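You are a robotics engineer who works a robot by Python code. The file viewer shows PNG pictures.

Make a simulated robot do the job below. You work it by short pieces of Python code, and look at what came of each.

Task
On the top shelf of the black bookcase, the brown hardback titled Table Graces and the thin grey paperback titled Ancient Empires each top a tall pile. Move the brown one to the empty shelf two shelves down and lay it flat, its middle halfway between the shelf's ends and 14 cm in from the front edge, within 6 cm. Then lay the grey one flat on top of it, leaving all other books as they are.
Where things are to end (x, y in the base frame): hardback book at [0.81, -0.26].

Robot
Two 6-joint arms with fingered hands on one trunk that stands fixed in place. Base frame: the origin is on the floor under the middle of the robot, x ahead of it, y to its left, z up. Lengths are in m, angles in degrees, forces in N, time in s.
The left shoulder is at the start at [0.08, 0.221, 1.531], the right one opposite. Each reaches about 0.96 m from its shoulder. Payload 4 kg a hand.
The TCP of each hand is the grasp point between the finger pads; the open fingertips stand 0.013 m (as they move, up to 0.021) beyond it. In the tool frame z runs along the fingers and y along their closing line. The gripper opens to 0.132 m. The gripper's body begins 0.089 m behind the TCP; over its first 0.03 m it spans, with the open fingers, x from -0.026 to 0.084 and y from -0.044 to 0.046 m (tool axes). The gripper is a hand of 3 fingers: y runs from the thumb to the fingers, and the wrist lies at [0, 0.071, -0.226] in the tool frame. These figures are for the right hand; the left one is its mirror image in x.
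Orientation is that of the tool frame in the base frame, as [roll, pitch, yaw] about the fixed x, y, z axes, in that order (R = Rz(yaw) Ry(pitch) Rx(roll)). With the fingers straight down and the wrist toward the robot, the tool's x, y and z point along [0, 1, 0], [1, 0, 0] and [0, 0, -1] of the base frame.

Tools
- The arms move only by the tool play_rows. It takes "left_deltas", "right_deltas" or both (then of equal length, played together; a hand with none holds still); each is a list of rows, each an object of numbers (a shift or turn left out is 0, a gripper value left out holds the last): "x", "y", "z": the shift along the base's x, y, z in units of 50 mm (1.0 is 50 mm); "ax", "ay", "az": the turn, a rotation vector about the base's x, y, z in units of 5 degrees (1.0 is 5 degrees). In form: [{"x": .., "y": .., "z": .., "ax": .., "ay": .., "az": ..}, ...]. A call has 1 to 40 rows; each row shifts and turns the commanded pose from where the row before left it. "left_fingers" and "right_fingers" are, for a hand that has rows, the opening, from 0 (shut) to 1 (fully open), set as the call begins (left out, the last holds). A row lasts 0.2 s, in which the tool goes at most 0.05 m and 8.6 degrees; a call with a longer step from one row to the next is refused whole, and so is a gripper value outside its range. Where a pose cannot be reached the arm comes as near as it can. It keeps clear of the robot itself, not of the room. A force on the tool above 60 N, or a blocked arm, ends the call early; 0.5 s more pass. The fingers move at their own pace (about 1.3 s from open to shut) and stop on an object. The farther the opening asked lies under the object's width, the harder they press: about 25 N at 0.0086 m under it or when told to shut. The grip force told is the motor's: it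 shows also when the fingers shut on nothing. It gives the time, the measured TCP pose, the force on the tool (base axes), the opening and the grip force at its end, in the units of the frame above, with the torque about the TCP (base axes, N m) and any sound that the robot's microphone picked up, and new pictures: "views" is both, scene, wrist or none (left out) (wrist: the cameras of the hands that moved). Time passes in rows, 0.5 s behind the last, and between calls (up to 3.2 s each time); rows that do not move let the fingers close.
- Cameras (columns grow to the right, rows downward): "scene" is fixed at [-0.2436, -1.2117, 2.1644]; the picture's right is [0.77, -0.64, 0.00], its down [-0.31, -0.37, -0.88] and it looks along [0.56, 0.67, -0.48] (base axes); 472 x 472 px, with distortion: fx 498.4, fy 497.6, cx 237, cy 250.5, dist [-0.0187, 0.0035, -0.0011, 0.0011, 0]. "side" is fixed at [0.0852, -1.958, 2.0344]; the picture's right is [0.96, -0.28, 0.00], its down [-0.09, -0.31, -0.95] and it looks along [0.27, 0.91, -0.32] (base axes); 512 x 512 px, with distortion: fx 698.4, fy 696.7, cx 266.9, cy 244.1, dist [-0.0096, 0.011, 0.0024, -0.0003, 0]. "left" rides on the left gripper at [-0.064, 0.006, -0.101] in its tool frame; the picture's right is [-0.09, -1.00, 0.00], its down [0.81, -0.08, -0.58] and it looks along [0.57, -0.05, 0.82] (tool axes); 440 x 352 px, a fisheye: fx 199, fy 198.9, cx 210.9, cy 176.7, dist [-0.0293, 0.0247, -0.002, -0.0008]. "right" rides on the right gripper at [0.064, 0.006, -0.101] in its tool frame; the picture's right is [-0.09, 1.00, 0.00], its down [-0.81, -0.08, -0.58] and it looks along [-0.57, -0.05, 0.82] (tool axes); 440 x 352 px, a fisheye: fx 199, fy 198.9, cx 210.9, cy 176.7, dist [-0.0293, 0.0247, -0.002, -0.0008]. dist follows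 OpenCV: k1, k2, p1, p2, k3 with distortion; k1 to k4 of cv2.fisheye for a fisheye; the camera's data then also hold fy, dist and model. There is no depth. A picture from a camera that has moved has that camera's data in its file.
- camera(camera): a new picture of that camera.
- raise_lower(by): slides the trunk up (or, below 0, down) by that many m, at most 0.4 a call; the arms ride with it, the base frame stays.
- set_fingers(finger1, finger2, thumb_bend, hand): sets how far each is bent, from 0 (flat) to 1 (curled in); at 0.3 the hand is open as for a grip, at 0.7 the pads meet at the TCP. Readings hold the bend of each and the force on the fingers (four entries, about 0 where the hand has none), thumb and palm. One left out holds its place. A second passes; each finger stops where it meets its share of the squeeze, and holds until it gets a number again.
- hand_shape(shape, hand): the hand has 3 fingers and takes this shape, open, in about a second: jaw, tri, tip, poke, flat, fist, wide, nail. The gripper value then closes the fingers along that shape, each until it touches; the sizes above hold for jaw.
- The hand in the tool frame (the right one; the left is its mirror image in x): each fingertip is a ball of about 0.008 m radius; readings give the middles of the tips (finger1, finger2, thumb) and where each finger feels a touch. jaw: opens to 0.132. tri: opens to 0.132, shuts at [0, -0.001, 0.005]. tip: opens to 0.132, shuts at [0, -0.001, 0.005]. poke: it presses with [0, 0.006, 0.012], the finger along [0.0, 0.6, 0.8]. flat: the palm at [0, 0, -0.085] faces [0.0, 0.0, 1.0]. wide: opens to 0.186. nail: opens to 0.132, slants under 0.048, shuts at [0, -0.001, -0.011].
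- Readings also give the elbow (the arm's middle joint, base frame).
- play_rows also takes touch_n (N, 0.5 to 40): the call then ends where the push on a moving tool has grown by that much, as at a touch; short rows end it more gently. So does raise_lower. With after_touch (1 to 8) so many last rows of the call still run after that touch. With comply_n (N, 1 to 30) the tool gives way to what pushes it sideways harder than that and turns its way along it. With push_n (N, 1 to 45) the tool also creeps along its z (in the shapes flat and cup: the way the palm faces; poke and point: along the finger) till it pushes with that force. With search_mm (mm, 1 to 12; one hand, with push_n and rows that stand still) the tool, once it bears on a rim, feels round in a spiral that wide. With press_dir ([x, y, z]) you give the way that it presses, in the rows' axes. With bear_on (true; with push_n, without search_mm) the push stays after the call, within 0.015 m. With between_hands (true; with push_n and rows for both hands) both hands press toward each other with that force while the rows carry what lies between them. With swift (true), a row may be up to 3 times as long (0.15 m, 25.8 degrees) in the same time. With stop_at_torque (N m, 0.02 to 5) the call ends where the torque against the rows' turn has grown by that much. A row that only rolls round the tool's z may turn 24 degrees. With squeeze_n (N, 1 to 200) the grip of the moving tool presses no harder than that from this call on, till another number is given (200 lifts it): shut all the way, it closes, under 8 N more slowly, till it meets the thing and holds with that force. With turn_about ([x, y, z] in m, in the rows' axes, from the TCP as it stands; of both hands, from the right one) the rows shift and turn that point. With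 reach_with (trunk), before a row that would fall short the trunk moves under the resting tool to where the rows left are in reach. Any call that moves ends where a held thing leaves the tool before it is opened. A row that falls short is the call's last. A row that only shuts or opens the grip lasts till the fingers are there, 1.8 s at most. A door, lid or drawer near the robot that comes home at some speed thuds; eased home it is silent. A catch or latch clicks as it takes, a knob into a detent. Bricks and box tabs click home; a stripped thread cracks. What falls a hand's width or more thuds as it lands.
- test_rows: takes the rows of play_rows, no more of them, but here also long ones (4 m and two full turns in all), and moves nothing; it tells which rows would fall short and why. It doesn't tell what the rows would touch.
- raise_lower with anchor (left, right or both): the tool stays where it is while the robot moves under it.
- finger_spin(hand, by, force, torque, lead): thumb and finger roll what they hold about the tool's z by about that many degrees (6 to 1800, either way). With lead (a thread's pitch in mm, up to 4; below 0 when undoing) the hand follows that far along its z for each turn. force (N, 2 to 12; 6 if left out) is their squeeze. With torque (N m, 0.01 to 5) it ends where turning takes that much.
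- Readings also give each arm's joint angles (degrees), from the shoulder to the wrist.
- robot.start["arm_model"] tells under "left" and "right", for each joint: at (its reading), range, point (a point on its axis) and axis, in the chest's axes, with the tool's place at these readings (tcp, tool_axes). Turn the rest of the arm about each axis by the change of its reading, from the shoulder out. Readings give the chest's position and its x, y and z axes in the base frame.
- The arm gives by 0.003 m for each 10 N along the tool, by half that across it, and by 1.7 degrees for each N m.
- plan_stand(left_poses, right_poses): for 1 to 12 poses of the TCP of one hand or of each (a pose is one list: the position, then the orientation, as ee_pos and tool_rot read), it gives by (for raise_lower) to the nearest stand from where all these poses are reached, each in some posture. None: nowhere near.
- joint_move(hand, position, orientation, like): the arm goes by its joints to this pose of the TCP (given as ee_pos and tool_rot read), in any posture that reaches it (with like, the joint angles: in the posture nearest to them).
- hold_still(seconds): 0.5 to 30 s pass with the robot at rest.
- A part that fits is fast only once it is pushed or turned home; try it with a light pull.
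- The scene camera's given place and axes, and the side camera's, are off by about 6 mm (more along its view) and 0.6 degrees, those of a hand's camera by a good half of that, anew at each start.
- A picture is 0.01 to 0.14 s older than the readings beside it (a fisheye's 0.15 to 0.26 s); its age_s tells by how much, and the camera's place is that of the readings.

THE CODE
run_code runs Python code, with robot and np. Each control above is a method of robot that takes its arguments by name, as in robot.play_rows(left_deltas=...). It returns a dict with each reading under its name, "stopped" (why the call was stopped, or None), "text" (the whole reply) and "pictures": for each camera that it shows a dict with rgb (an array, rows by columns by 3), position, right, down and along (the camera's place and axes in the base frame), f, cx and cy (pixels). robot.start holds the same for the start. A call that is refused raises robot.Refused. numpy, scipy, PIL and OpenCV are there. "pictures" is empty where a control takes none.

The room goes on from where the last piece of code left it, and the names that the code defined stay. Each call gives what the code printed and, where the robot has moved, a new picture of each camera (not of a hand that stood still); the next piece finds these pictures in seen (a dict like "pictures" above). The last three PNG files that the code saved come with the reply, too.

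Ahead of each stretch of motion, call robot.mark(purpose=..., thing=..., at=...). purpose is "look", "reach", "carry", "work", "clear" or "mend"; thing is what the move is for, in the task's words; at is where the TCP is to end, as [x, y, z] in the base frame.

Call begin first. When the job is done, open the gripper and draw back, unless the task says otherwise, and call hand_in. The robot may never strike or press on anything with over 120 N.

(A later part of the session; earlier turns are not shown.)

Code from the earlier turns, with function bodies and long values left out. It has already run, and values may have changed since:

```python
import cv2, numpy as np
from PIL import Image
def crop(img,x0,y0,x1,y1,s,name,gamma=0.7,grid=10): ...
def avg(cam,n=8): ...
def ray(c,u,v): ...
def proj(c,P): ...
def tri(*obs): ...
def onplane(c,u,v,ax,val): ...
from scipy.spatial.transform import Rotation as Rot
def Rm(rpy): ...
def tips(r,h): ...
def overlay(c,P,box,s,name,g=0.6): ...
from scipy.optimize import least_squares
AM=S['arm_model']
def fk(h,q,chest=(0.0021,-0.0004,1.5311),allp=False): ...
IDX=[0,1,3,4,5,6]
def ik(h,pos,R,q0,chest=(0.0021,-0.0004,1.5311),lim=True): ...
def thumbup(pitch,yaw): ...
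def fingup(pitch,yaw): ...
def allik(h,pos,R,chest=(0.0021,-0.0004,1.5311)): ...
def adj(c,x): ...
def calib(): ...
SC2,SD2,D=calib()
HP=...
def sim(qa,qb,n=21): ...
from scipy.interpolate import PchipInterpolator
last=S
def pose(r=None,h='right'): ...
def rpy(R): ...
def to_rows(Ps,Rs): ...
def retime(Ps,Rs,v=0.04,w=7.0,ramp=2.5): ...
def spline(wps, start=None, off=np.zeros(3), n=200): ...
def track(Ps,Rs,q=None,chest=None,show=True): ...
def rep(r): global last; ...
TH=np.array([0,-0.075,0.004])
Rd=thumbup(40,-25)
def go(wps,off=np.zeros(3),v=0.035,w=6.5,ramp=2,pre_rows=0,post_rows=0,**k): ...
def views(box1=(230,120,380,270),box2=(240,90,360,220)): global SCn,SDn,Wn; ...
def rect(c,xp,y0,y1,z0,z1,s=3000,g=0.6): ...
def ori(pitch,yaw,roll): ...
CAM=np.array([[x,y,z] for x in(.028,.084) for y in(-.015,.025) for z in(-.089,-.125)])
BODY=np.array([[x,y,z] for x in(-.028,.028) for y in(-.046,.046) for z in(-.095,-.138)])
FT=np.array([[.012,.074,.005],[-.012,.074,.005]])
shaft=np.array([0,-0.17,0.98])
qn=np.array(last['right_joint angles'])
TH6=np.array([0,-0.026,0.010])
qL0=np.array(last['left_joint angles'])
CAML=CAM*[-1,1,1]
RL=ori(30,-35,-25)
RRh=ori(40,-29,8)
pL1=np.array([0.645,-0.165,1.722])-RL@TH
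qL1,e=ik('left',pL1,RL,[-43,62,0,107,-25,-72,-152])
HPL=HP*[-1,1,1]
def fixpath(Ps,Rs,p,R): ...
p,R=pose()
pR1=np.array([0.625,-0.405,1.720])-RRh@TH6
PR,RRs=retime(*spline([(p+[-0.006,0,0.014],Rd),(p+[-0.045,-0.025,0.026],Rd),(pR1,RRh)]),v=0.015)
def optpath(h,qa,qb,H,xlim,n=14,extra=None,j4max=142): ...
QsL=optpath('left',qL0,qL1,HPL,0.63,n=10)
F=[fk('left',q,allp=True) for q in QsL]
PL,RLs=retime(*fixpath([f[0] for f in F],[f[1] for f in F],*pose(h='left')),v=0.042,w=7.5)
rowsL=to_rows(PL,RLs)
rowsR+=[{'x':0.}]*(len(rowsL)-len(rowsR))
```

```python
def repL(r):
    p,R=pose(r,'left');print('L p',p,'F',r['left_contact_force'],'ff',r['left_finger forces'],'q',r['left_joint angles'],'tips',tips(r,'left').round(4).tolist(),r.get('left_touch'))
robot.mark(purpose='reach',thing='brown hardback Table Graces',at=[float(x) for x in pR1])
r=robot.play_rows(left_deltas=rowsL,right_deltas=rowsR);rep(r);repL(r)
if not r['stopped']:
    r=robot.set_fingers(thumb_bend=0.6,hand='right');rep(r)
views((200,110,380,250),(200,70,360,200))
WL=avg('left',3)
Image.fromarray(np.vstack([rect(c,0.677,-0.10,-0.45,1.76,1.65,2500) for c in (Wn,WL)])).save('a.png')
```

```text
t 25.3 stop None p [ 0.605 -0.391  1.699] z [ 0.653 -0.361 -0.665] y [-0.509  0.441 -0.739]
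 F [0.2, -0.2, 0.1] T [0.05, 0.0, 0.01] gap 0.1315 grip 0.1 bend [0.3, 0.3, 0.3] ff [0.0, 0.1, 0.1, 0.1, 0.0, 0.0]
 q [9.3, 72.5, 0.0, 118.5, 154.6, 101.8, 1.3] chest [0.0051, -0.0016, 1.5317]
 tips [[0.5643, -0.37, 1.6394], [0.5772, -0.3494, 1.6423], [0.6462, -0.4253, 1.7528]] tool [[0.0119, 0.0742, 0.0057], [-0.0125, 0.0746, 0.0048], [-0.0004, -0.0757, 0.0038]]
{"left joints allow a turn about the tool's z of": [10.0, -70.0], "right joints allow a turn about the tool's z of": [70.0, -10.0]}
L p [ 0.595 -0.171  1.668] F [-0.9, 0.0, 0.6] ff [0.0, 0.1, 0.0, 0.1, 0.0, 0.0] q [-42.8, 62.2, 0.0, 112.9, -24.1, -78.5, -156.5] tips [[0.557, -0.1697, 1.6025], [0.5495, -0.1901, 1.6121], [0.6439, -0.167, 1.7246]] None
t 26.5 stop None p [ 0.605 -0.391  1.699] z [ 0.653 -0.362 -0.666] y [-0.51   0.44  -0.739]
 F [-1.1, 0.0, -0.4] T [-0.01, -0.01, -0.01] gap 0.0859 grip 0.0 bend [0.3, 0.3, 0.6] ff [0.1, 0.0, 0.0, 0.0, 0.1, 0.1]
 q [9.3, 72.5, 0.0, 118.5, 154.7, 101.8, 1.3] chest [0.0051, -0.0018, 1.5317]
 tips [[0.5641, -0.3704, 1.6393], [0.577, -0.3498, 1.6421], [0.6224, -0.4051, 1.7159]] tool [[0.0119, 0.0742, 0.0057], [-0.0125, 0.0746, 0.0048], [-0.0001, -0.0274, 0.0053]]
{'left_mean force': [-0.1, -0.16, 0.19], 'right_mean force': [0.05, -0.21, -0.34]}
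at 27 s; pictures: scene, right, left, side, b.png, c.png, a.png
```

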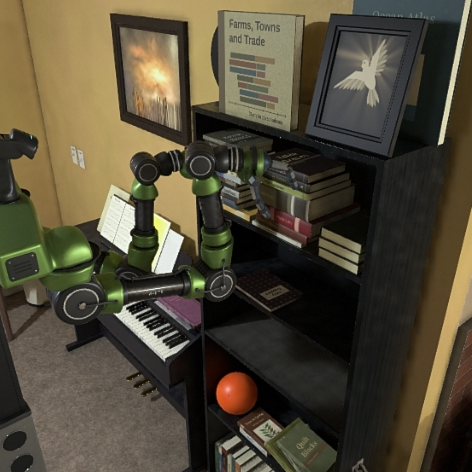

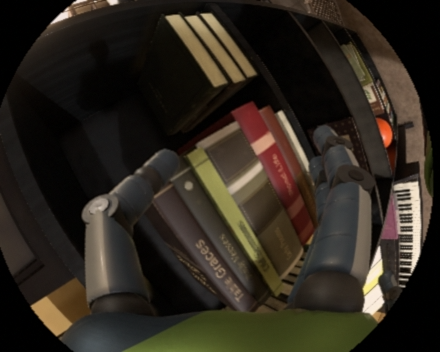

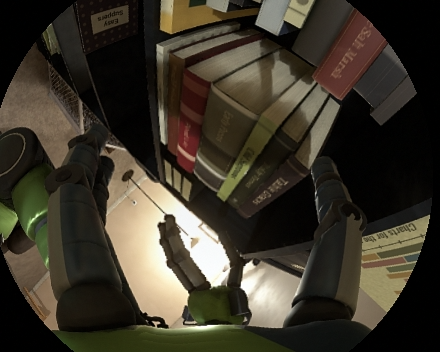

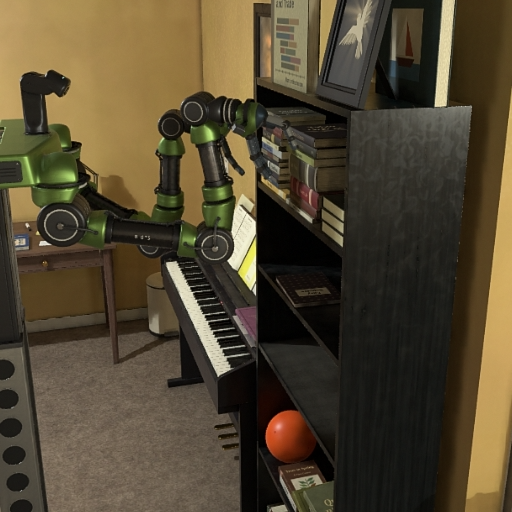

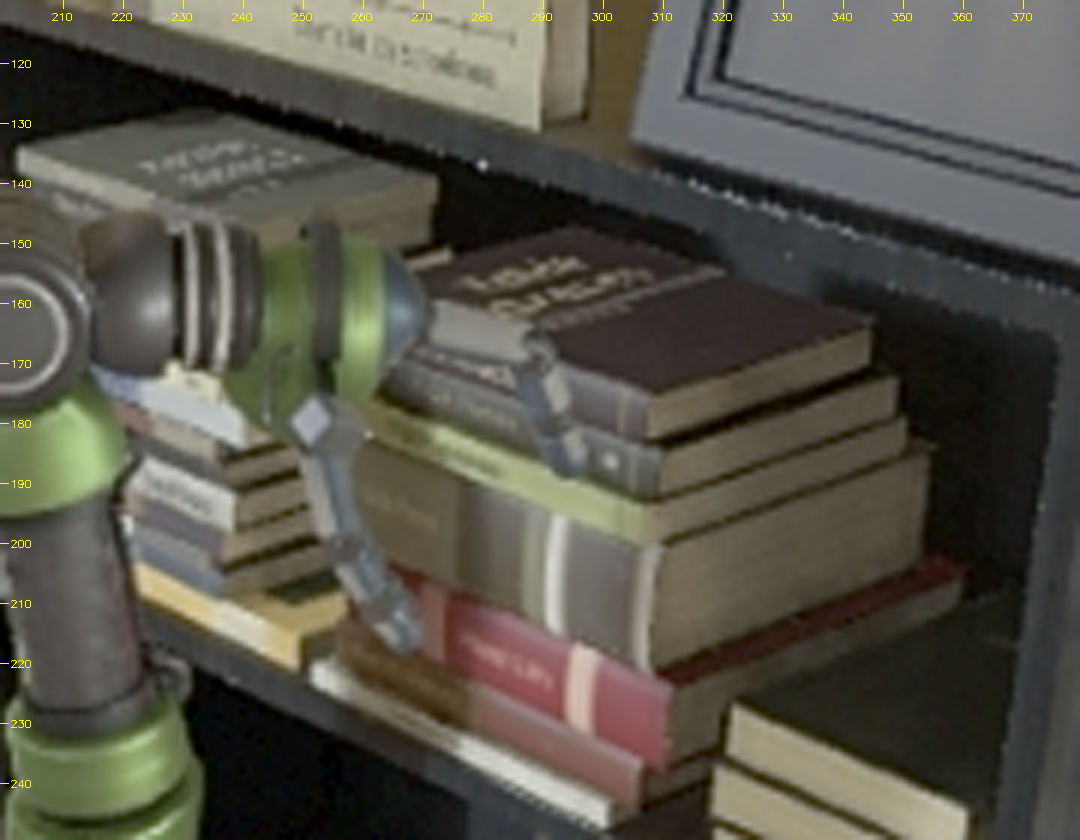

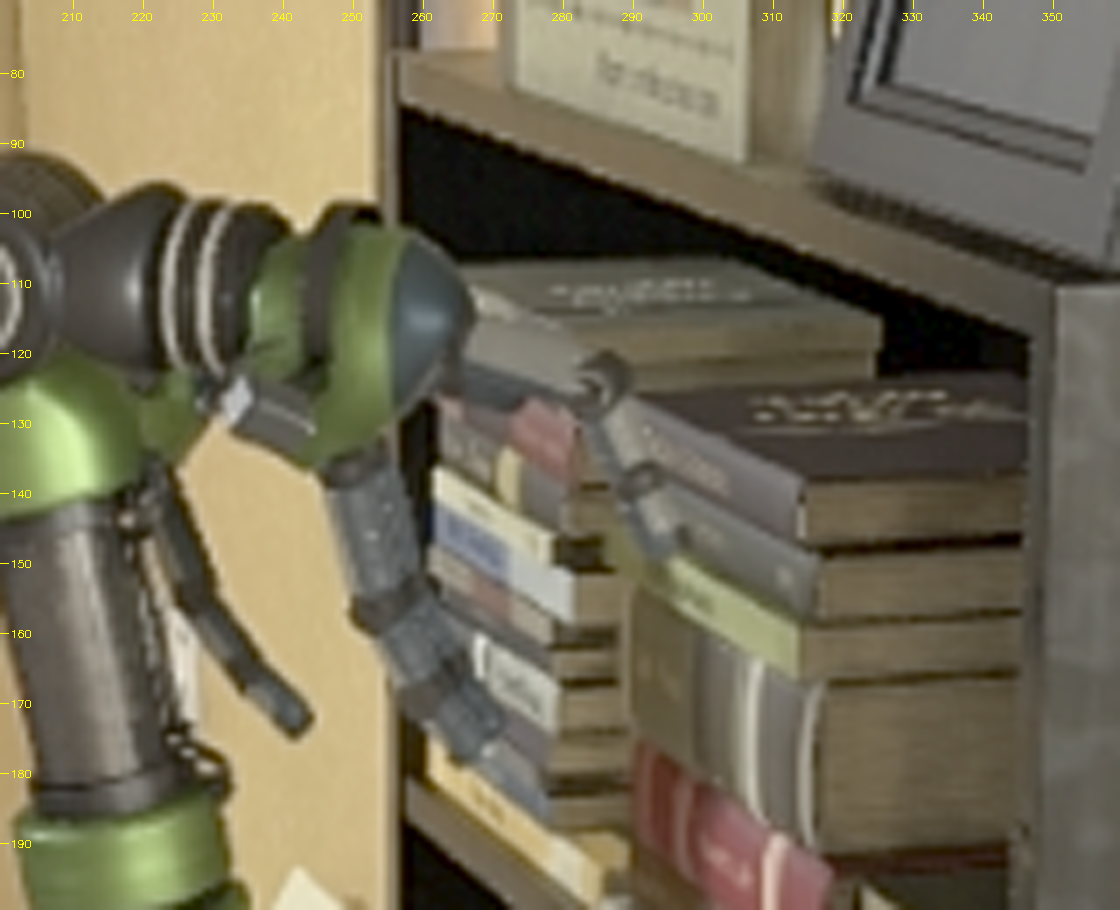

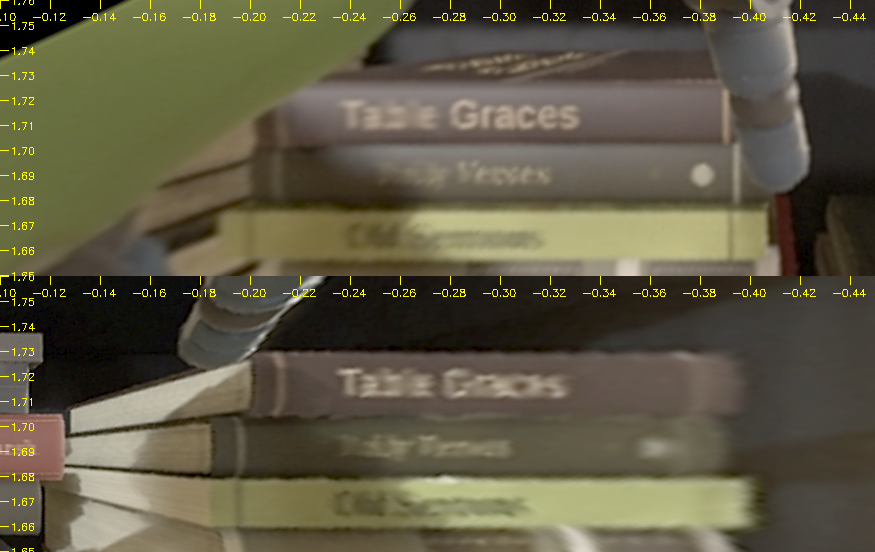

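```python
def path(h,wps,off,v=0.02,w=6.5,ramp=2): return to_rows(*retime(*spline(wps,start=pose(h=h),off=off),v=v,w=w,ramp=ramp))
def both(a,b,**k):
    n=max(len(a),len(b));a=a+[{'x':0.}]*(n-len(a));b=b+[{'x':0.}]*(n-len(b))
    t=robot.test_rows(left_deltas=a,right_deltas=b)
    if 'every row is in reach' not in t['text']: print(t['text']);raise RuntimeError('reach')
    r=robot.play_rows(left_deltas=a,right_deltas=b,**k);rep(r);repL(r);return r
THr=np.array(last['right_fingertips'][2]);THl=np.array(last['left_fingertips'][2])
robot.mark(purpose='reach',thing='brown hardback Table Graces',at=[float(x) for x in np.array([0.700,-0.411,1.718])-RRh@THr])
r=both(path('left',[([0.675,-0.18,1.719],RL),([0.700,-0.188,1.717],RL)],THl,v=0.012),path('right',[([0.655,-0.421,1.718],RRh),([0.700,-0.419,1.718],RRh)],THr,v=0.015))
tr=tips(r,'right')[2];tl=tips(r,'left')[2]
if not r['stopped'] and np.linalg.norm(r['right_contact_force'])<2.5 and np.linalg.norm(r['left_contact_force'])<2.5:
    r=both([{'y':float((-0.1965-tl[1])/0.05/5)}]*5,[{'y':float((-0.4105-tr[1])/0.05/5)}]*5,touch_n=9)
```

```text
t 28.6 stop None p [ 0.684 -0.406  1.698] z [ 0.668 -0.37  -0.646] y [-0.489  0.435 -0.756]
 F [-0.9, -0.7, -1.2] T [0.0, -0.01, -0.01] gap 0.0852 grip 0.0 bend [0.3, 0.3, 0.6] ff [0.0, 0.1, 0.0, 0.0, 0.0, 0.1]
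 q [9.4, 72.2, 0.0, 105.8, 155.1, 88.5, 7.2] chest [0.0056, -0.0018, 1.5317]
 tips [[0.6449, -0.3861, 1.6368], [0.6578, -0.3656, 1.6398], [0.6999, -0.4201, 1.7153]] tool [[0.0119, 0.0742, 0.0057], [-0.0125, 0.0746, 0.0048], [0.0004, -0.0268, 0.0044]]
{"left joints allow a turn about the tool's z of": [10.0, -90.0], "right joints allow a turn about the tool's z of": [80.0, -10.0]}
L p [ 0.651 -0.191  1.659] F [0.8, 0.5, -0.7] ff [0.0, 0.0, 0.1, 0.0, 0.1, 0.0] q [-39.8, 62.9, 0.0, 102.8, -21.6, -69.4, -153.1] tips [[0.6132, -0.1891, 1.5935], [0.6055, -0.2094, 1.6032], [0.6997, -0.1867, 1.7159]] None
t 30.2 stop None p [ 0.683 -0.397  1.699] z [ 0.666 -0.372 -0.647] y [-0.488  0.438 -0.755]
 F [0.0, -3.1, 0.1] T [0.1, -0.03, 0.02] gap 0.0852 grip 1.6 bend [0.3, 0.3, 0.59] ff [0.0, 0.0, 0.0, 0.0, 3.3, 0.0]
 q [8.0, 72.2, 0.0, 106.3, 153.6, 89.0, 7.1] chest [0.0056, -0.0023, 1.5316]
 tips [[0.6441, -0.3761, 1.6382], [0.6571, -0.3556, 1.6412], [0.6991, -0.4104, 1.7165]] tool [[0.0119, 0.0742, 0.0057], [-0.0125, 0.0746, 0.0048], [0.0004, -0.0268, 0.0044]]
{'left_touch': [None, None, [0.0075, -0.0758, 0.0081]], 'right_touch': [None, None, [-0.0047, -0.0282, -0.0134]], "left joints allow a turn about the tool's z of": [10.0, -90.0], "right joints allow a turn about the tool's z of": [80.0, -10.0]}
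L p [ 0.652 -0.201  1.659] F [0.3, 1.7, 0.2] ff [0.0, 0.0, 0.1, 0.1, 1.3, 0.0] q [-40.8, 63.2, 0.0, 101.6, -23.0, -68.6, -152.3] tips [[0.6137, -0.1995, 1.5932], [0.606, -0.2198, 1.6029], [0.7003, -0.1967, 1.7155]] [None, None, [0.0075, -0.0758, 0.0081]]
at 30 s; pictures: scene, right, left, side
```

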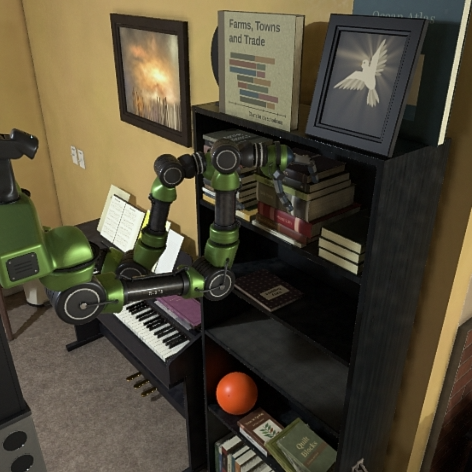

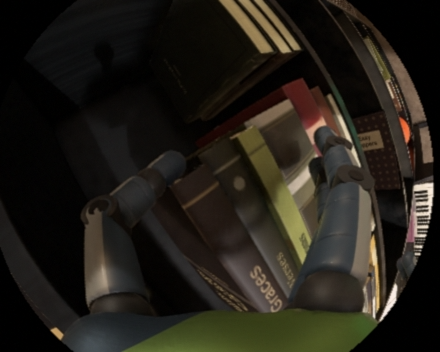

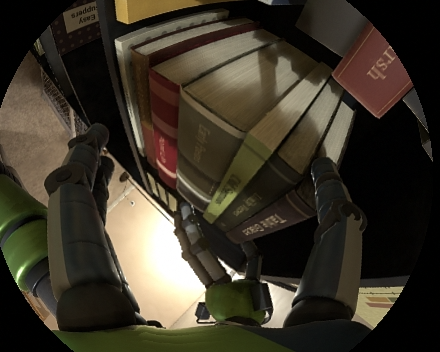

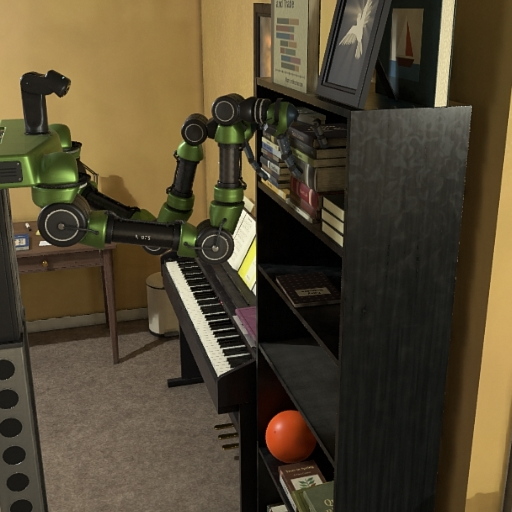

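```python
p,R=pose()
robot.mark(purpose='work',thing='brown hardback Table Graces',at=[float(p[0]-0.05),float(p[1]+0.003),float(p[2])])
r=both([{'y':-0.02}]*3,[{'y':0.02}]*3)
f=min(r['left_finger forces'][4],r['right_finger forces'][4]);print('squeeze',f)
if 6.5<f<18:
    prof=[0.03,0.07,0.1,0.1,0.07,0.03]
    r=both([{'x':-a} for a in prof],[{'x':-a} for a in prof])
views()
```

```text
t 31.5 stop None p [ 0.683 -0.395  1.699] z [ 0.665 -0.371 -0.648] y [-0.487  0.442 -0.753]
 F [-1.0, -5.3, 0.0] T [0.18, -0.04, -0.05] gap 0.0858 grip 3.0 bend [0.3, 0.3, 0.59] ff [0.0, 0.0, 0.0, 0.0, 5.6, 0.1]
 q [7.8, 72.3, 0.0, 106.2, 153.2, 89.1, 7.2] chest [0.0056, -0.0018, 1.5316]
 tips [[0.6439, -0.3744, 1.6384], [0.6569, -0.3539, 1.6414], [0.6988, -0.4091, 1.7166]] tool [[0.0119, 0.0742, 0.0057], [-0.0125, 0.0746, 0.0048], [0.0004, -0.0268, 0.0044]]
{'left_touch': [None, None, [0.0061, -0.0746, 0.0075]], 'right_touch': [None, None, [-0.0058, -0.0298, -0.01]], "left joints allow a turn about the tool's z of": [10.0, -90.0], "right joints allow a turn about the tool's z of": [80.0, -10.0]}
L p [ 0.651 -0.203  1.657] F [0.9, 6.2, -1.2] ff [0.0, 0.0, 0.1, 0.0, 5.7, 0.0] q [-41.2, 63.3, 0.0, 101.1, -24.1, -68.3, -151.4] tips [[0.613, -0.2024, 1.5922], [0.6056, -0.2227, 1.602], [0.6999, -0.1974, 1.7152]] [None, None, [0.0061, -0.0746, 0.0075]]
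squeeze 5.6
at 31 s; pictures: scene, side, a.png, b.png, c.png
```

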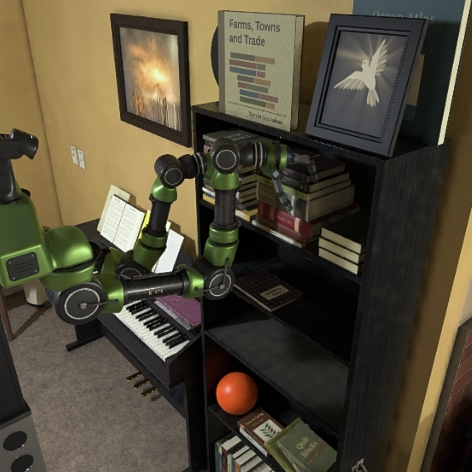

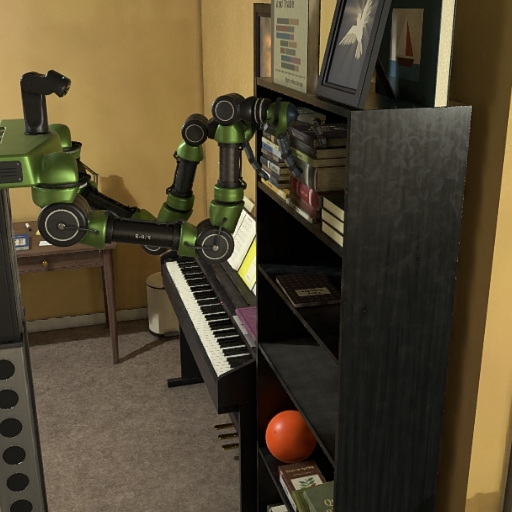

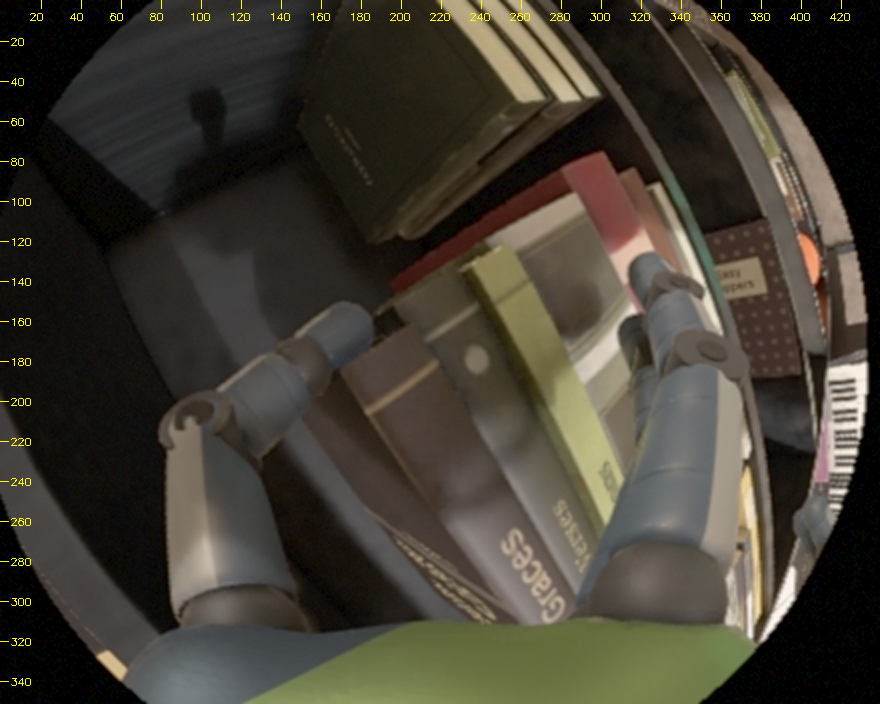

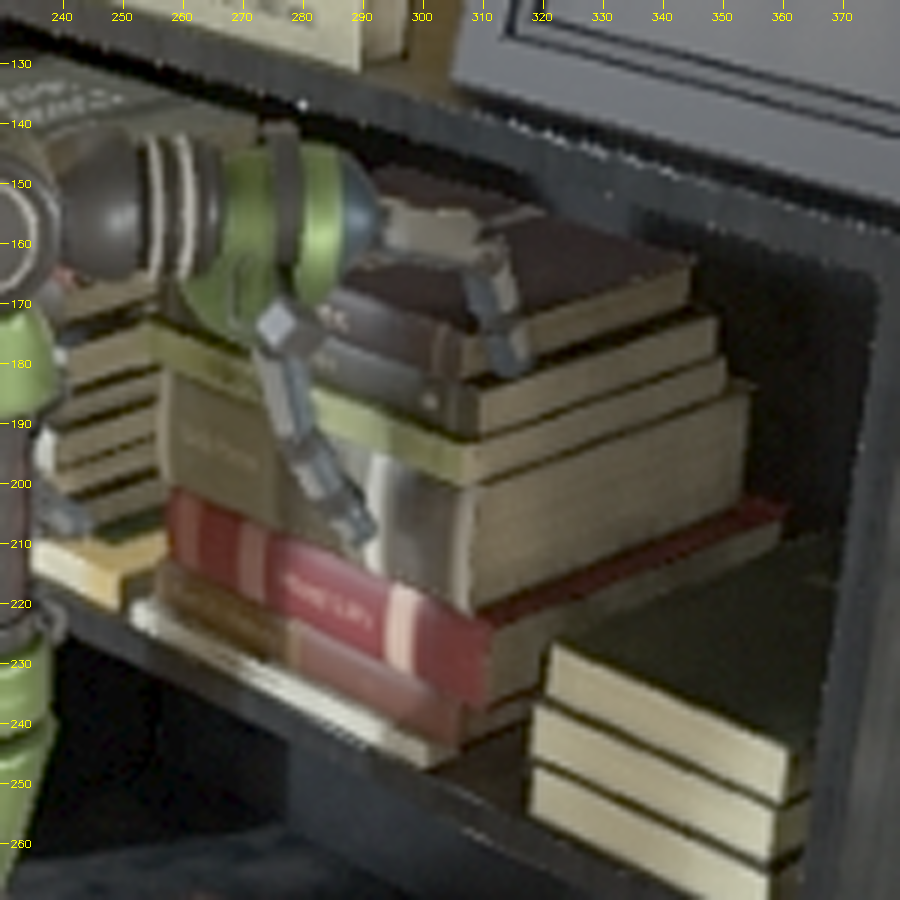

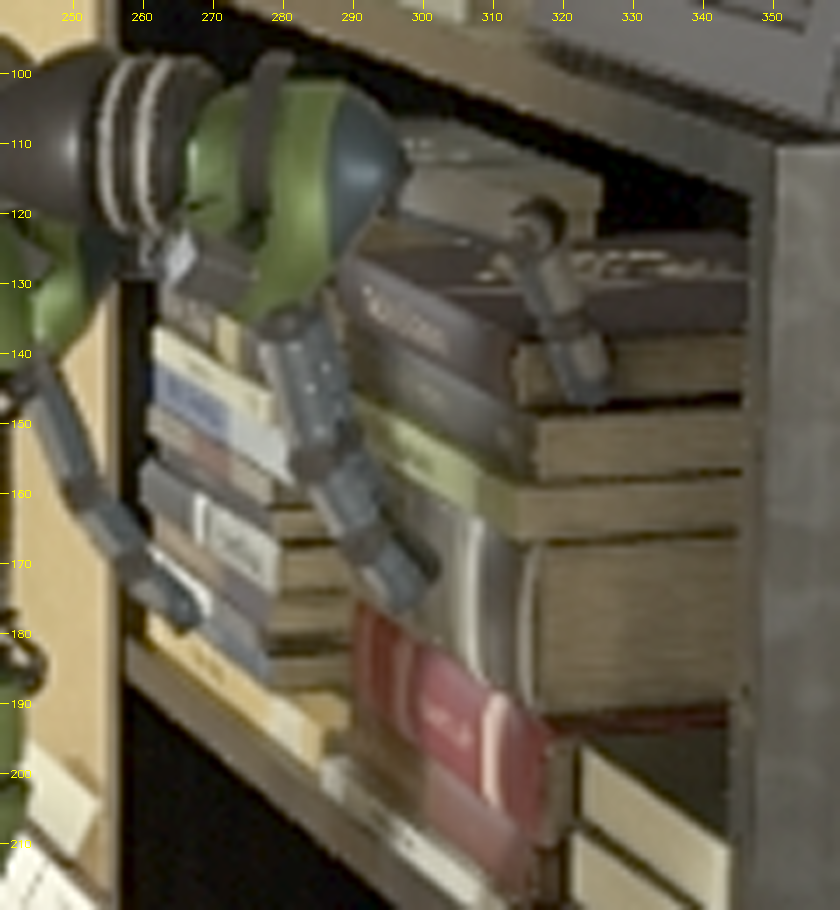

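```python
prof=[0.04,0.09,0.12,0.12,0.09,0.04]
r=both([{'y':-0.03}]*2+[{'x':-a} for a in prof],[{'y':0.03}]*2+[{'x':-a} for a in prof])
views()
```

```text
t 33.7 stop None p [ 0.659 -0.393  1.699] z [ 0.663 -0.373 -0.649] y [-0.485  0.446 -0.752]
 F [1.2, -11.4, 1.5] T [0.32, 0.02, -0.11] gap 0.0869 grip 6.0 bend [0.3, 0.3, 0.56] ff [0.1, 0.0, 0.0, 0.0, 12.0, 0.1]
 q [8.0, 72.1, 0.0, 110.3, 153.1, 92.7, 5.6] chest [0.006, -0.002, 1.5316]
 tips [[0.62, -0.3717, 1.6384], [0.6331, -0.3513, 1.6415], [0.6735, -0.4062, 1.7176]] tool [[0.0119, 0.0742, 0.0057], [-0.0125, 0.0746, 0.0048], [0.0004, -0.0267, 0.0027]]
{'left_touch': [None, None, [0.0057, -0.0759, 0.0076]], 'right_touch': [None, None, [-0.0048, -0.029, -0.009]], "left joints allow a turn about the tool's z of": [10.0, -80.0], "right joints allow a turn about the tool's z of": [70.0, -10.0]}
L p [ 0.629 -0.205  1.659] F [0.4, 11.3, -1.5] ff [0.0, 0.0, 0.0, 0.0, 10.9, 0.2] q [-43.4, 62.4, 0.0, 104.7, -26.8, -71.0, -151.5] tips [[0.5902, -0.2053, 1.5939], [0.583, -0.2256, 1.6039], [0.6777, -0.1988, 1.716]] [None, None, [0.0057, -0.0759, 0.0076]]
at 34 s; pictures: scene, right, left, side, a.png, b.png, c.png
```

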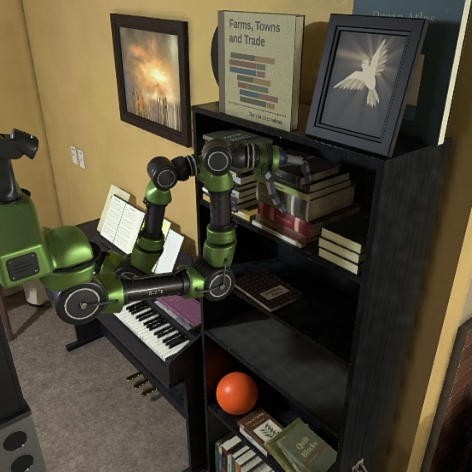

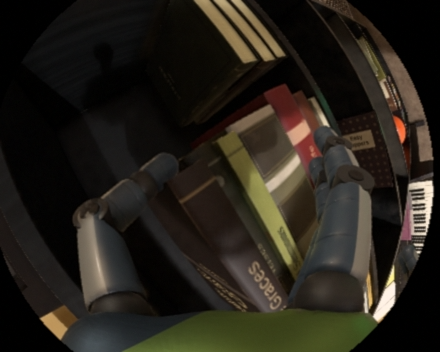

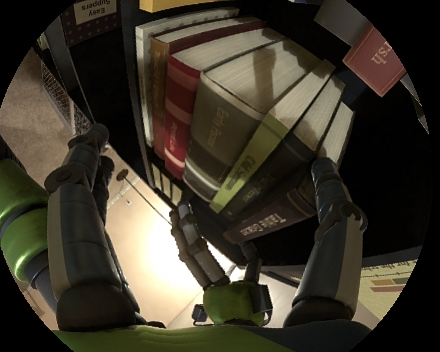

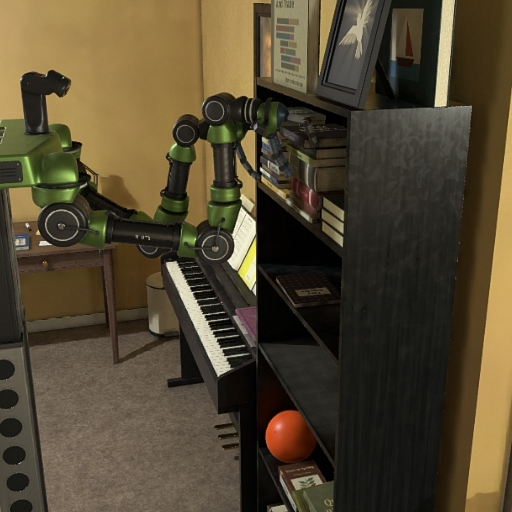

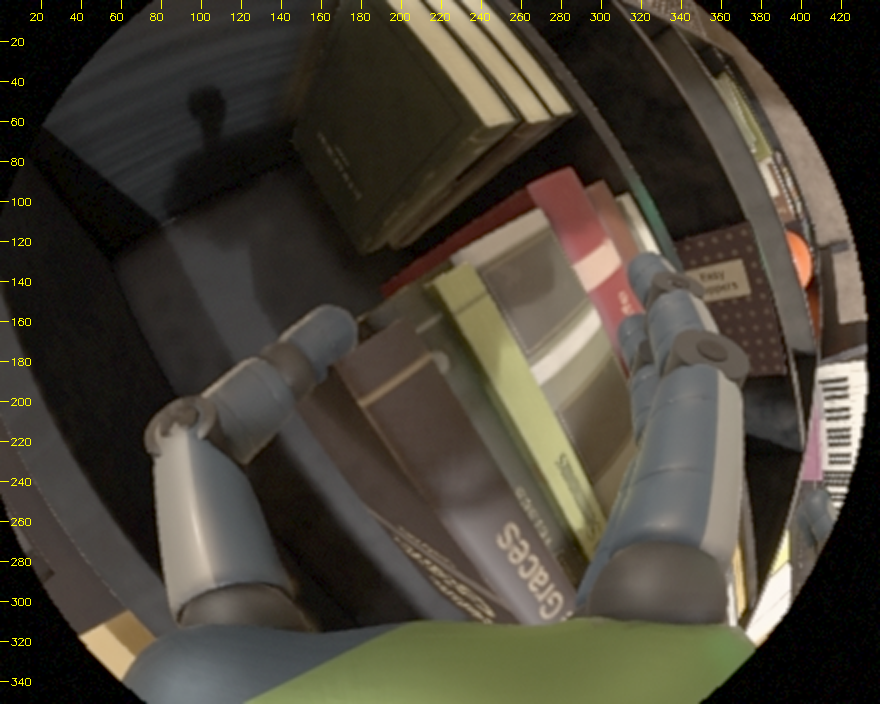

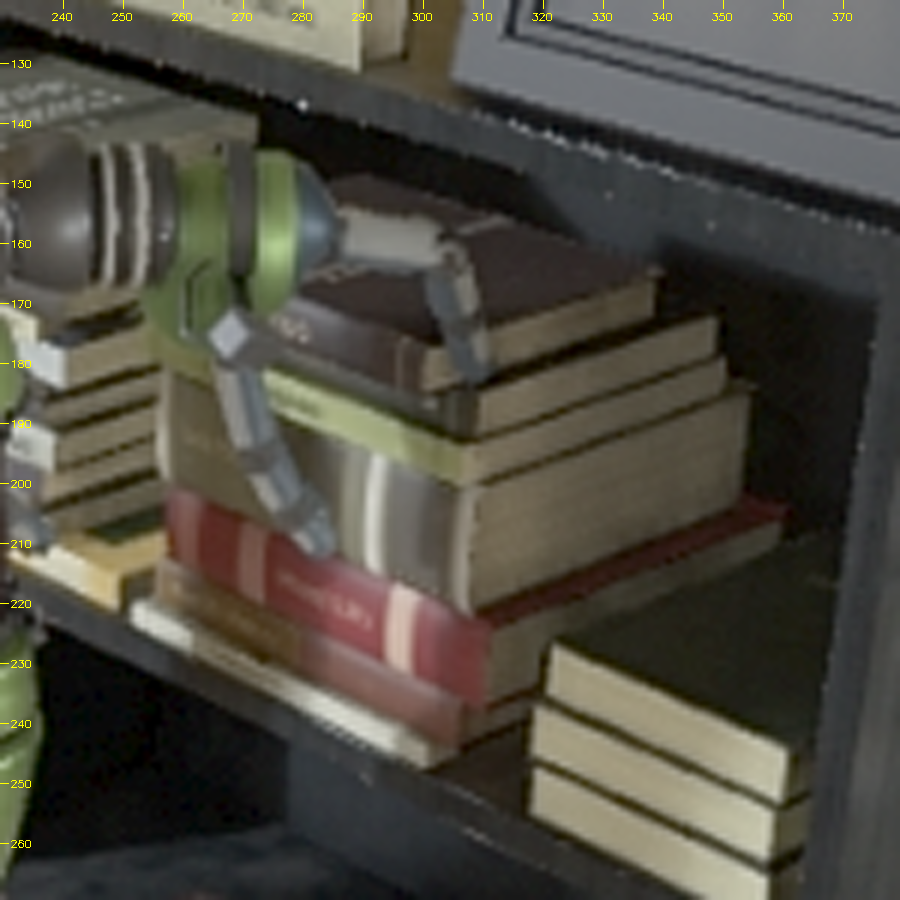

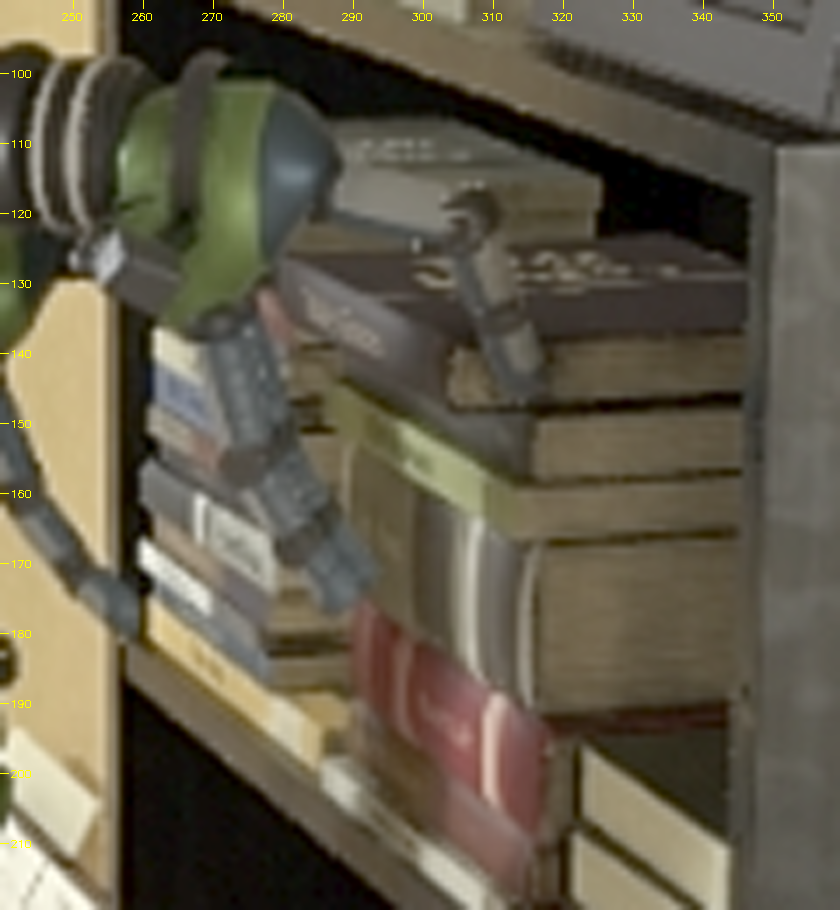

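```python
print('BR',onplane(SC2,340.5,164.7,2,1.729),'FR',onplane(SC2,300,177.3,2,1.729),onplane(SD2,303.7,138.5,2,1.729),'lower FR',onplane(SC2,309.5,184,2,1.705))
prof=[0.04,0.1,0.145,0.145,0.1,0.04]
r=both([{'x':-a} for a in prof],[{'x':-a} for a in prof])
views()
```

```text
BR [ 0.801 -0.407  1.729] FR [ 0.646 -0.404  1.729] [ 0.648 -0.404  1.729] lower FR [ 0.677 -0.41   1.705]
t 35.4 stop None p [ 0.63  -0.392  1.7  ] z [ 0.665 -0.372 -0.648] y [-0.485  0.445 -0.753]
 F [1.3, -11.8, 3.2] T [0.32, -0.03, -0.09] gap 0.0851 grip 6.1 bend [0.3, 0.3, 0.58] ff [0.0, 0.1, 0.0, 0.0, 11.6, 0.1]
 q [8.6, 71.9, 0.0, 115.3, 153.7, 96.9, 3.5] chest [0.0059, -0.0018, 1.5316]
 tips [[0.5914, -0.3709, 1.639], [0.6045, -0.3505, 1.642], [0.6445, -0.405, 1.7167]] tool [[0.0119, 0.0742, 0.0057], [-0.0125, 0.0746, 0.0048], [0.0006, -0.0252, 0.0033]]
{'left_touch': [None, None, [0.006, -0.0755, 0.0072]], 'right_touch': [None, None, [-0.0049, -0.0289, -0.0085]], "left joints allow a turn about the tool's z of": [10.0, -80.0], "right joints allow a turn about the tool's z of": [50.0, -10.0]}
L p [ 0.601 -0.203  1.656] F [1.2, 10.9, -2.8] ff [0.1, 0.0, 0.0, 0.0, 11.3, 0.1] q [-45.9, 61.3, 0.0, 108.7, -29.0, -73.8, -152.3] tips [[0.5624, -0.204, 1.5911], [0.5553, -0.2243, 1.6012], [0.6497, -0.1959, 1.7136]] [None, None, [0.006, -0.0755, 0.0072]]
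at 35 s; pictures: scene, right, left, side, a.png, b.png, c.png
```

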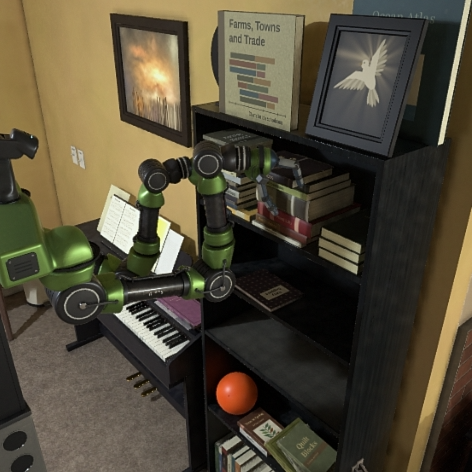

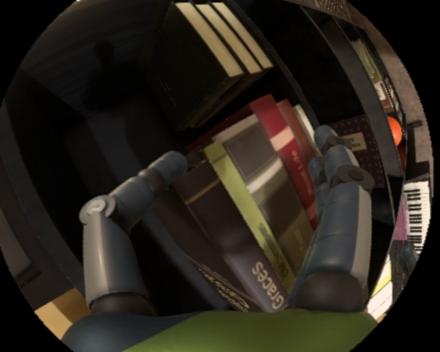

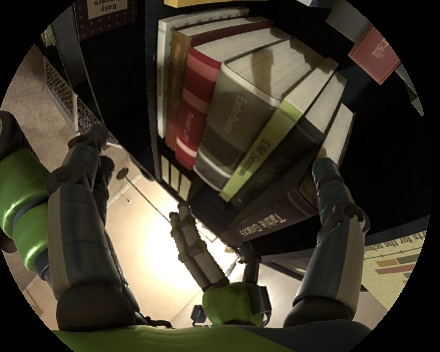

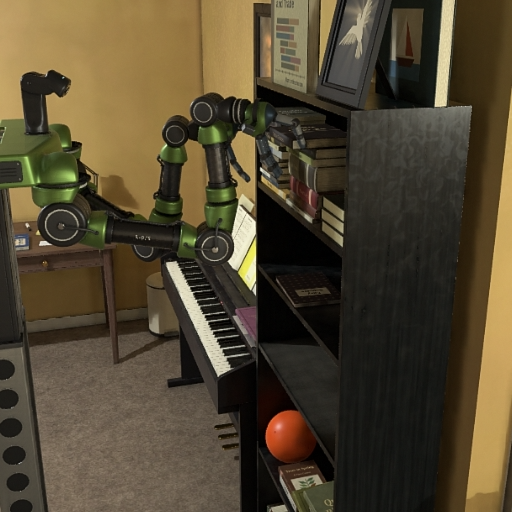

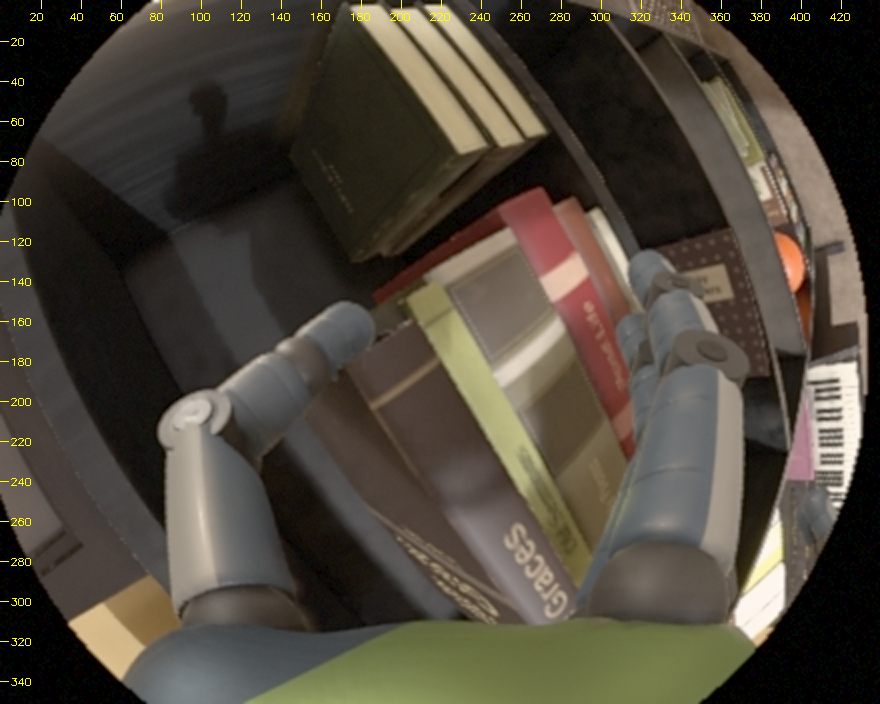

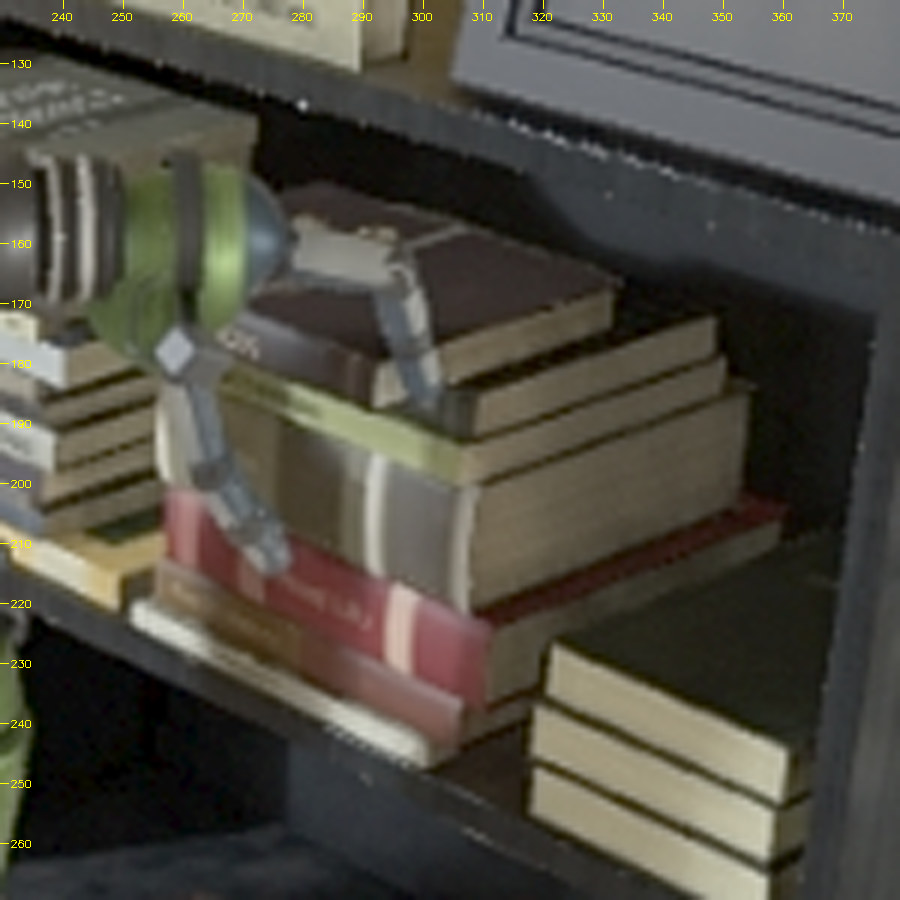

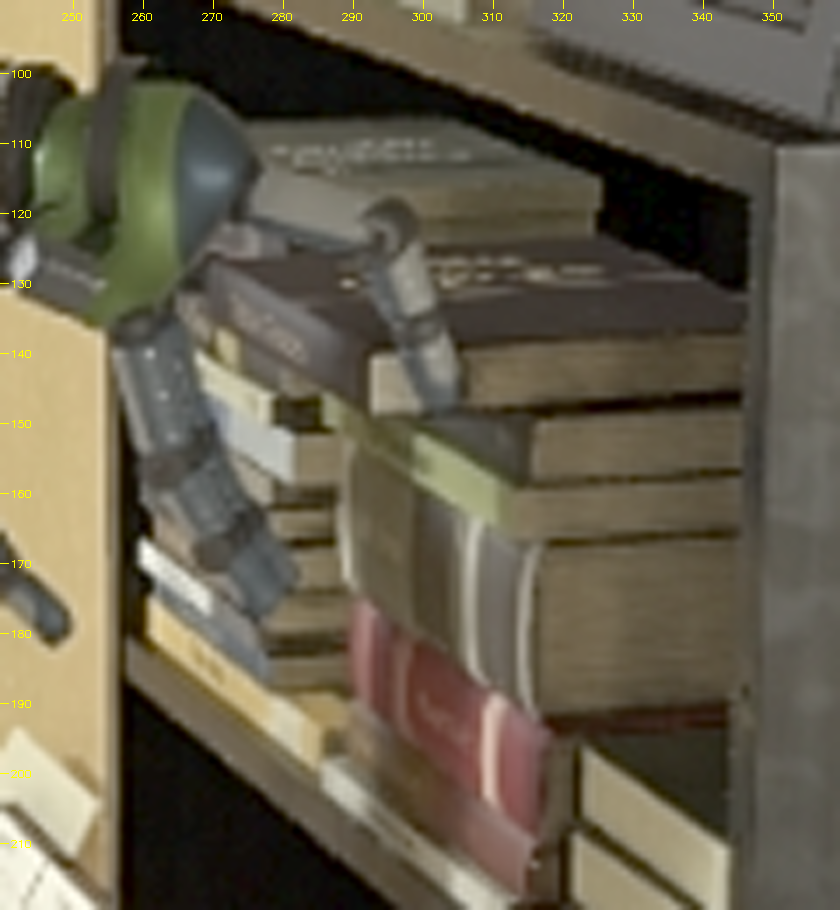

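```python
print('BR',onplane(SC2,333.5,166.7,2,1.729),'FR',onplane(SC2,292,180,2,1.729),onplane(SD2,292.3,139.5,2,1.729),'FL',onplane(SD2,268.7,127,2,1.729))
robot.mark(purpose='reach',thing='brown hardback Table Graces',at=[0.651,-0.299,1.717])
r=both([{'y':0.06},{'y':0.1},{'y':0.14},{'y':0.12,'x':-0.08}],[{'y':-0.06},{'y':-0.1},{'y':-0.12},{'y':-0.08,'x':-0.08}])
Rp=thumbup(0,-25)
qLn=np.array(last['left_joint angles']);qLp=np.array([10,35,0,136,-15,-85,-148.])
QsL=optpath('left',qLn,qLp,HPL,0.625,n=8)
F=[fk('left',q,tuple(last['chest position'])) for q in QsL]
PL,RLs=retime(*fixpath([f[0] for f in F],[f[1] for f in F],*pose(h='left')),v=0.035,w=6.5)
for p,R in zip(PL,RLs): print('L',p,'thumb',p+R@TH,'xmax %.3f'%(p+HPL@R.T)[:,0].max())
PR,RRs=retime(*spline([([0.592,-0.40,1.708],ori(25,-30,5)),([0.585,-0.345,1.716],thumbup(5,-27)),([0.598,-0.29,1.717],Rp)]),v=0.02,w=5)
O=np.array([[0,-.044,.008],[.012,.044,.008],[-.012,.044,.008]])
for p,R in zip(PR,RRs): print('R',p,(p+O@R.T).round(3).tolist())
rowsL=to_rows(PL,RLs);rowsR=to_rows(PR,RRs);print(len(rowsL),len(rowsR))
```

```text
BR [ 0.774 -0.406  1.729] FR [ 0.617 -0.405  1.729] [ 0.618 -0.408  1.729] FL [ 0.616 -0.224  1.729]
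t 36.8 stop None p [ 0.626 -0.407  1.699] z [ 0.668 -0.373 -0.644] y [-0.487  0.436 -0.757]
 F [1.5, 0.0, 0.1] T [-0.01, 0.03, 0.02] gap 0.0753 grip 0.1 bend [0.3, 0.3, 0.62] ff [0.0, 0.0, 0.0, 0.1, 0.0, 0.1]
 q [11.1, 71.6, 0.0, 115.7, 156.6, 97.0, 3.4] chest [0.0044, -0.002, 1.5309]
 tips [[0.587, -0.3866, 1.6377], [0.5999, -0.3661, 1.6406], [0.6338, -0.4138, 1.7111]] tool [[0.0119, 0.0742, 0.0057], [-0.0125, 0.0746, 0.0048], [-0.0003, -0.016, -0.0002]]
{"left joints allow a turn about the tool's z of": [10.0, -80.0], "right joints allow a turn about the tool's z of": [70.0, -10.0]}
L p [ 0.594 -0.187  1.658] F [0.1, 0.0, 0.7] ff [0.0, 0.0, 0.0, 0.1, 0.1, 0.0] q [-44.3, 60.9, 0.0, 111.9, -25.5, -76.2, -155.2] tips [[0.5559, -0.1855, 1.5928], [0.5482, -0.2058, 1.6025], [0.6426, -0.1819, 1.7154]] None
L [ 0.594 -0.187  1.658] thumb [ 0.643 -0.182  1.715] xmax 0.653
L [ 0.592 -0.181  1.657] thumb [ 0.64  -0.175  1.714] xmax 0.650
L [ 0.585 -0.161  1.655] thumb [ 0.633 -0.154  1.712] xmax 0.643
L [ 0.575 -0.129  1.65 ] thumb [ 0.623 -0.117  1.706] xmax 0.633
L [ 0.568 -0.096  1.644] thumb [ 0.616 -0.079  1.7  ] xmax 0.626
L [ 0.564 -0.063  1.638] thumb [ 0.611 -0.041  1.692] xmax 0.621
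L [ 0.561 -0.03   1.63 ] thumb [ 0.607 -0.003  1.683] xmax 0.617
L [0.559 0.004 1.622] thumb [0.604 0.035 1.673] xmax 0.614
L [0.559 0.037 1.613] thumb [0.603 0.073 1.662] xmax 0.612
L [0.56  0.07  1.604] thumb [0.601 0.111 1.651] xmax 0.611
L [0.561 0.102 1.594] thumb [0.6   0.147 1.64 ] xmax 0.610
L [0.564 0.135 1.584] thumb [0.6   0.183 1.628] xmax 0.609
L [0.567 0.167 1.573] thumb [0.601 0.218 1.617] xmax 0.610
L [0.571 0.199 1.561] thumb [0.602 0.252 1.604] xmax 0.611
L [0.576 0.23  1.548] thumb [0.606 0.284 1.591] xmax 0.614
L [0.582 0.26  1.533] thumb [0.612 0.314 1.577] xmax 0.620
L [0.59  0.289 1.517] thumb [0.621 0.341 1.562] xmax 0.629
L [0.608 0.313 1.501] thumb [0.642 0.362 1.546] xmax 0.651
L [0.621 0.323 1.49 ] thumb [0.658 0.371 1.534] xmax 0.667
L [0.626 0.326 1.486] thumb [0.663 0.374 1.53 ] xmax 0.672
R [ 0.626 -0.407  1.699] [[0.653, -0.429, 1.727], [0.603, -0.401, 1.659], [0.617, -0.381, 1.662]]
R [ 0.623 -0.407  1.699] [[0.65, -0.429, 1.728], [0.601, -0.401, 1.659], [0.614, -0.381, 1.662]]
R [ 0.615 -0.407  1.701] [[0.64, -0.427, 1.732], [0.594, -0.402, 1.66], [0.607, -0.382, 1.663]]
R [ 0.602 -0.404  1.704] [[0.625, -0.424, 1.737], [0.584, -0.402, 1.662], [0.597, -0.382, 1.664]]
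R [ 0.594 -0.401  1.707] [[0.615, -0.418, 1.743], [0.578, -0.402, 1.663], [0.591, -0.381, 1.665]]
R [ 0.59  -0.397  1.709] [[0.609, -0.411, 1.747], [0.578, -0.399, 1.665], [0.59, -0.379, 1.667]]
R [ 0.588 -0.388  1.711] [[0.605, -0.4, 1.751], [0.579, -0.393, 1.666], [0.591, -0.373, 1.668]]
R [ 0.587 -0.376  1.713] [[0.602, -0.386, 1.754], [0.58, -0.384, 1.668], [0.592, -0.363, 1.669]]
R [ 0.586 -0.361  1.715] [[0.598, -0.368, 1.757], [0.581, -0.372, 1.67], [0.593, -0.351, 1.67]]
R [ 0.585 -0.342  1.716] [[0.595, -0.347, 1.759], [0.584, -0.355, 1.672], [0.594, -0.334, 1.672]]
R [ 0.588 -0.323  1.717] [[0.596, -0.327, 1.76], [0.588, -0.337, 1.672], [0.599, -0.315, 1.672]]
R [ 0.593 -0.305  1.717] [[0.6, -0.308, 1.761], [0.595, -0.319, 1.673], [0.605, -0.297, 1.673]]
R [ 0.597 -0.294  1.717] [[0.604, -0.297, 1.761], [0.599, -0.308, 1.673], [0.609, -0.286, 1.673]]
R [ 0.598 -0.29   1.717] [[0.605, -0.293, 1.761], [0.6, -0.304, 1.673], [0.61, -0.283, 1.673]]
19 13
at 37 s; pictures: scene, right, left, side
```

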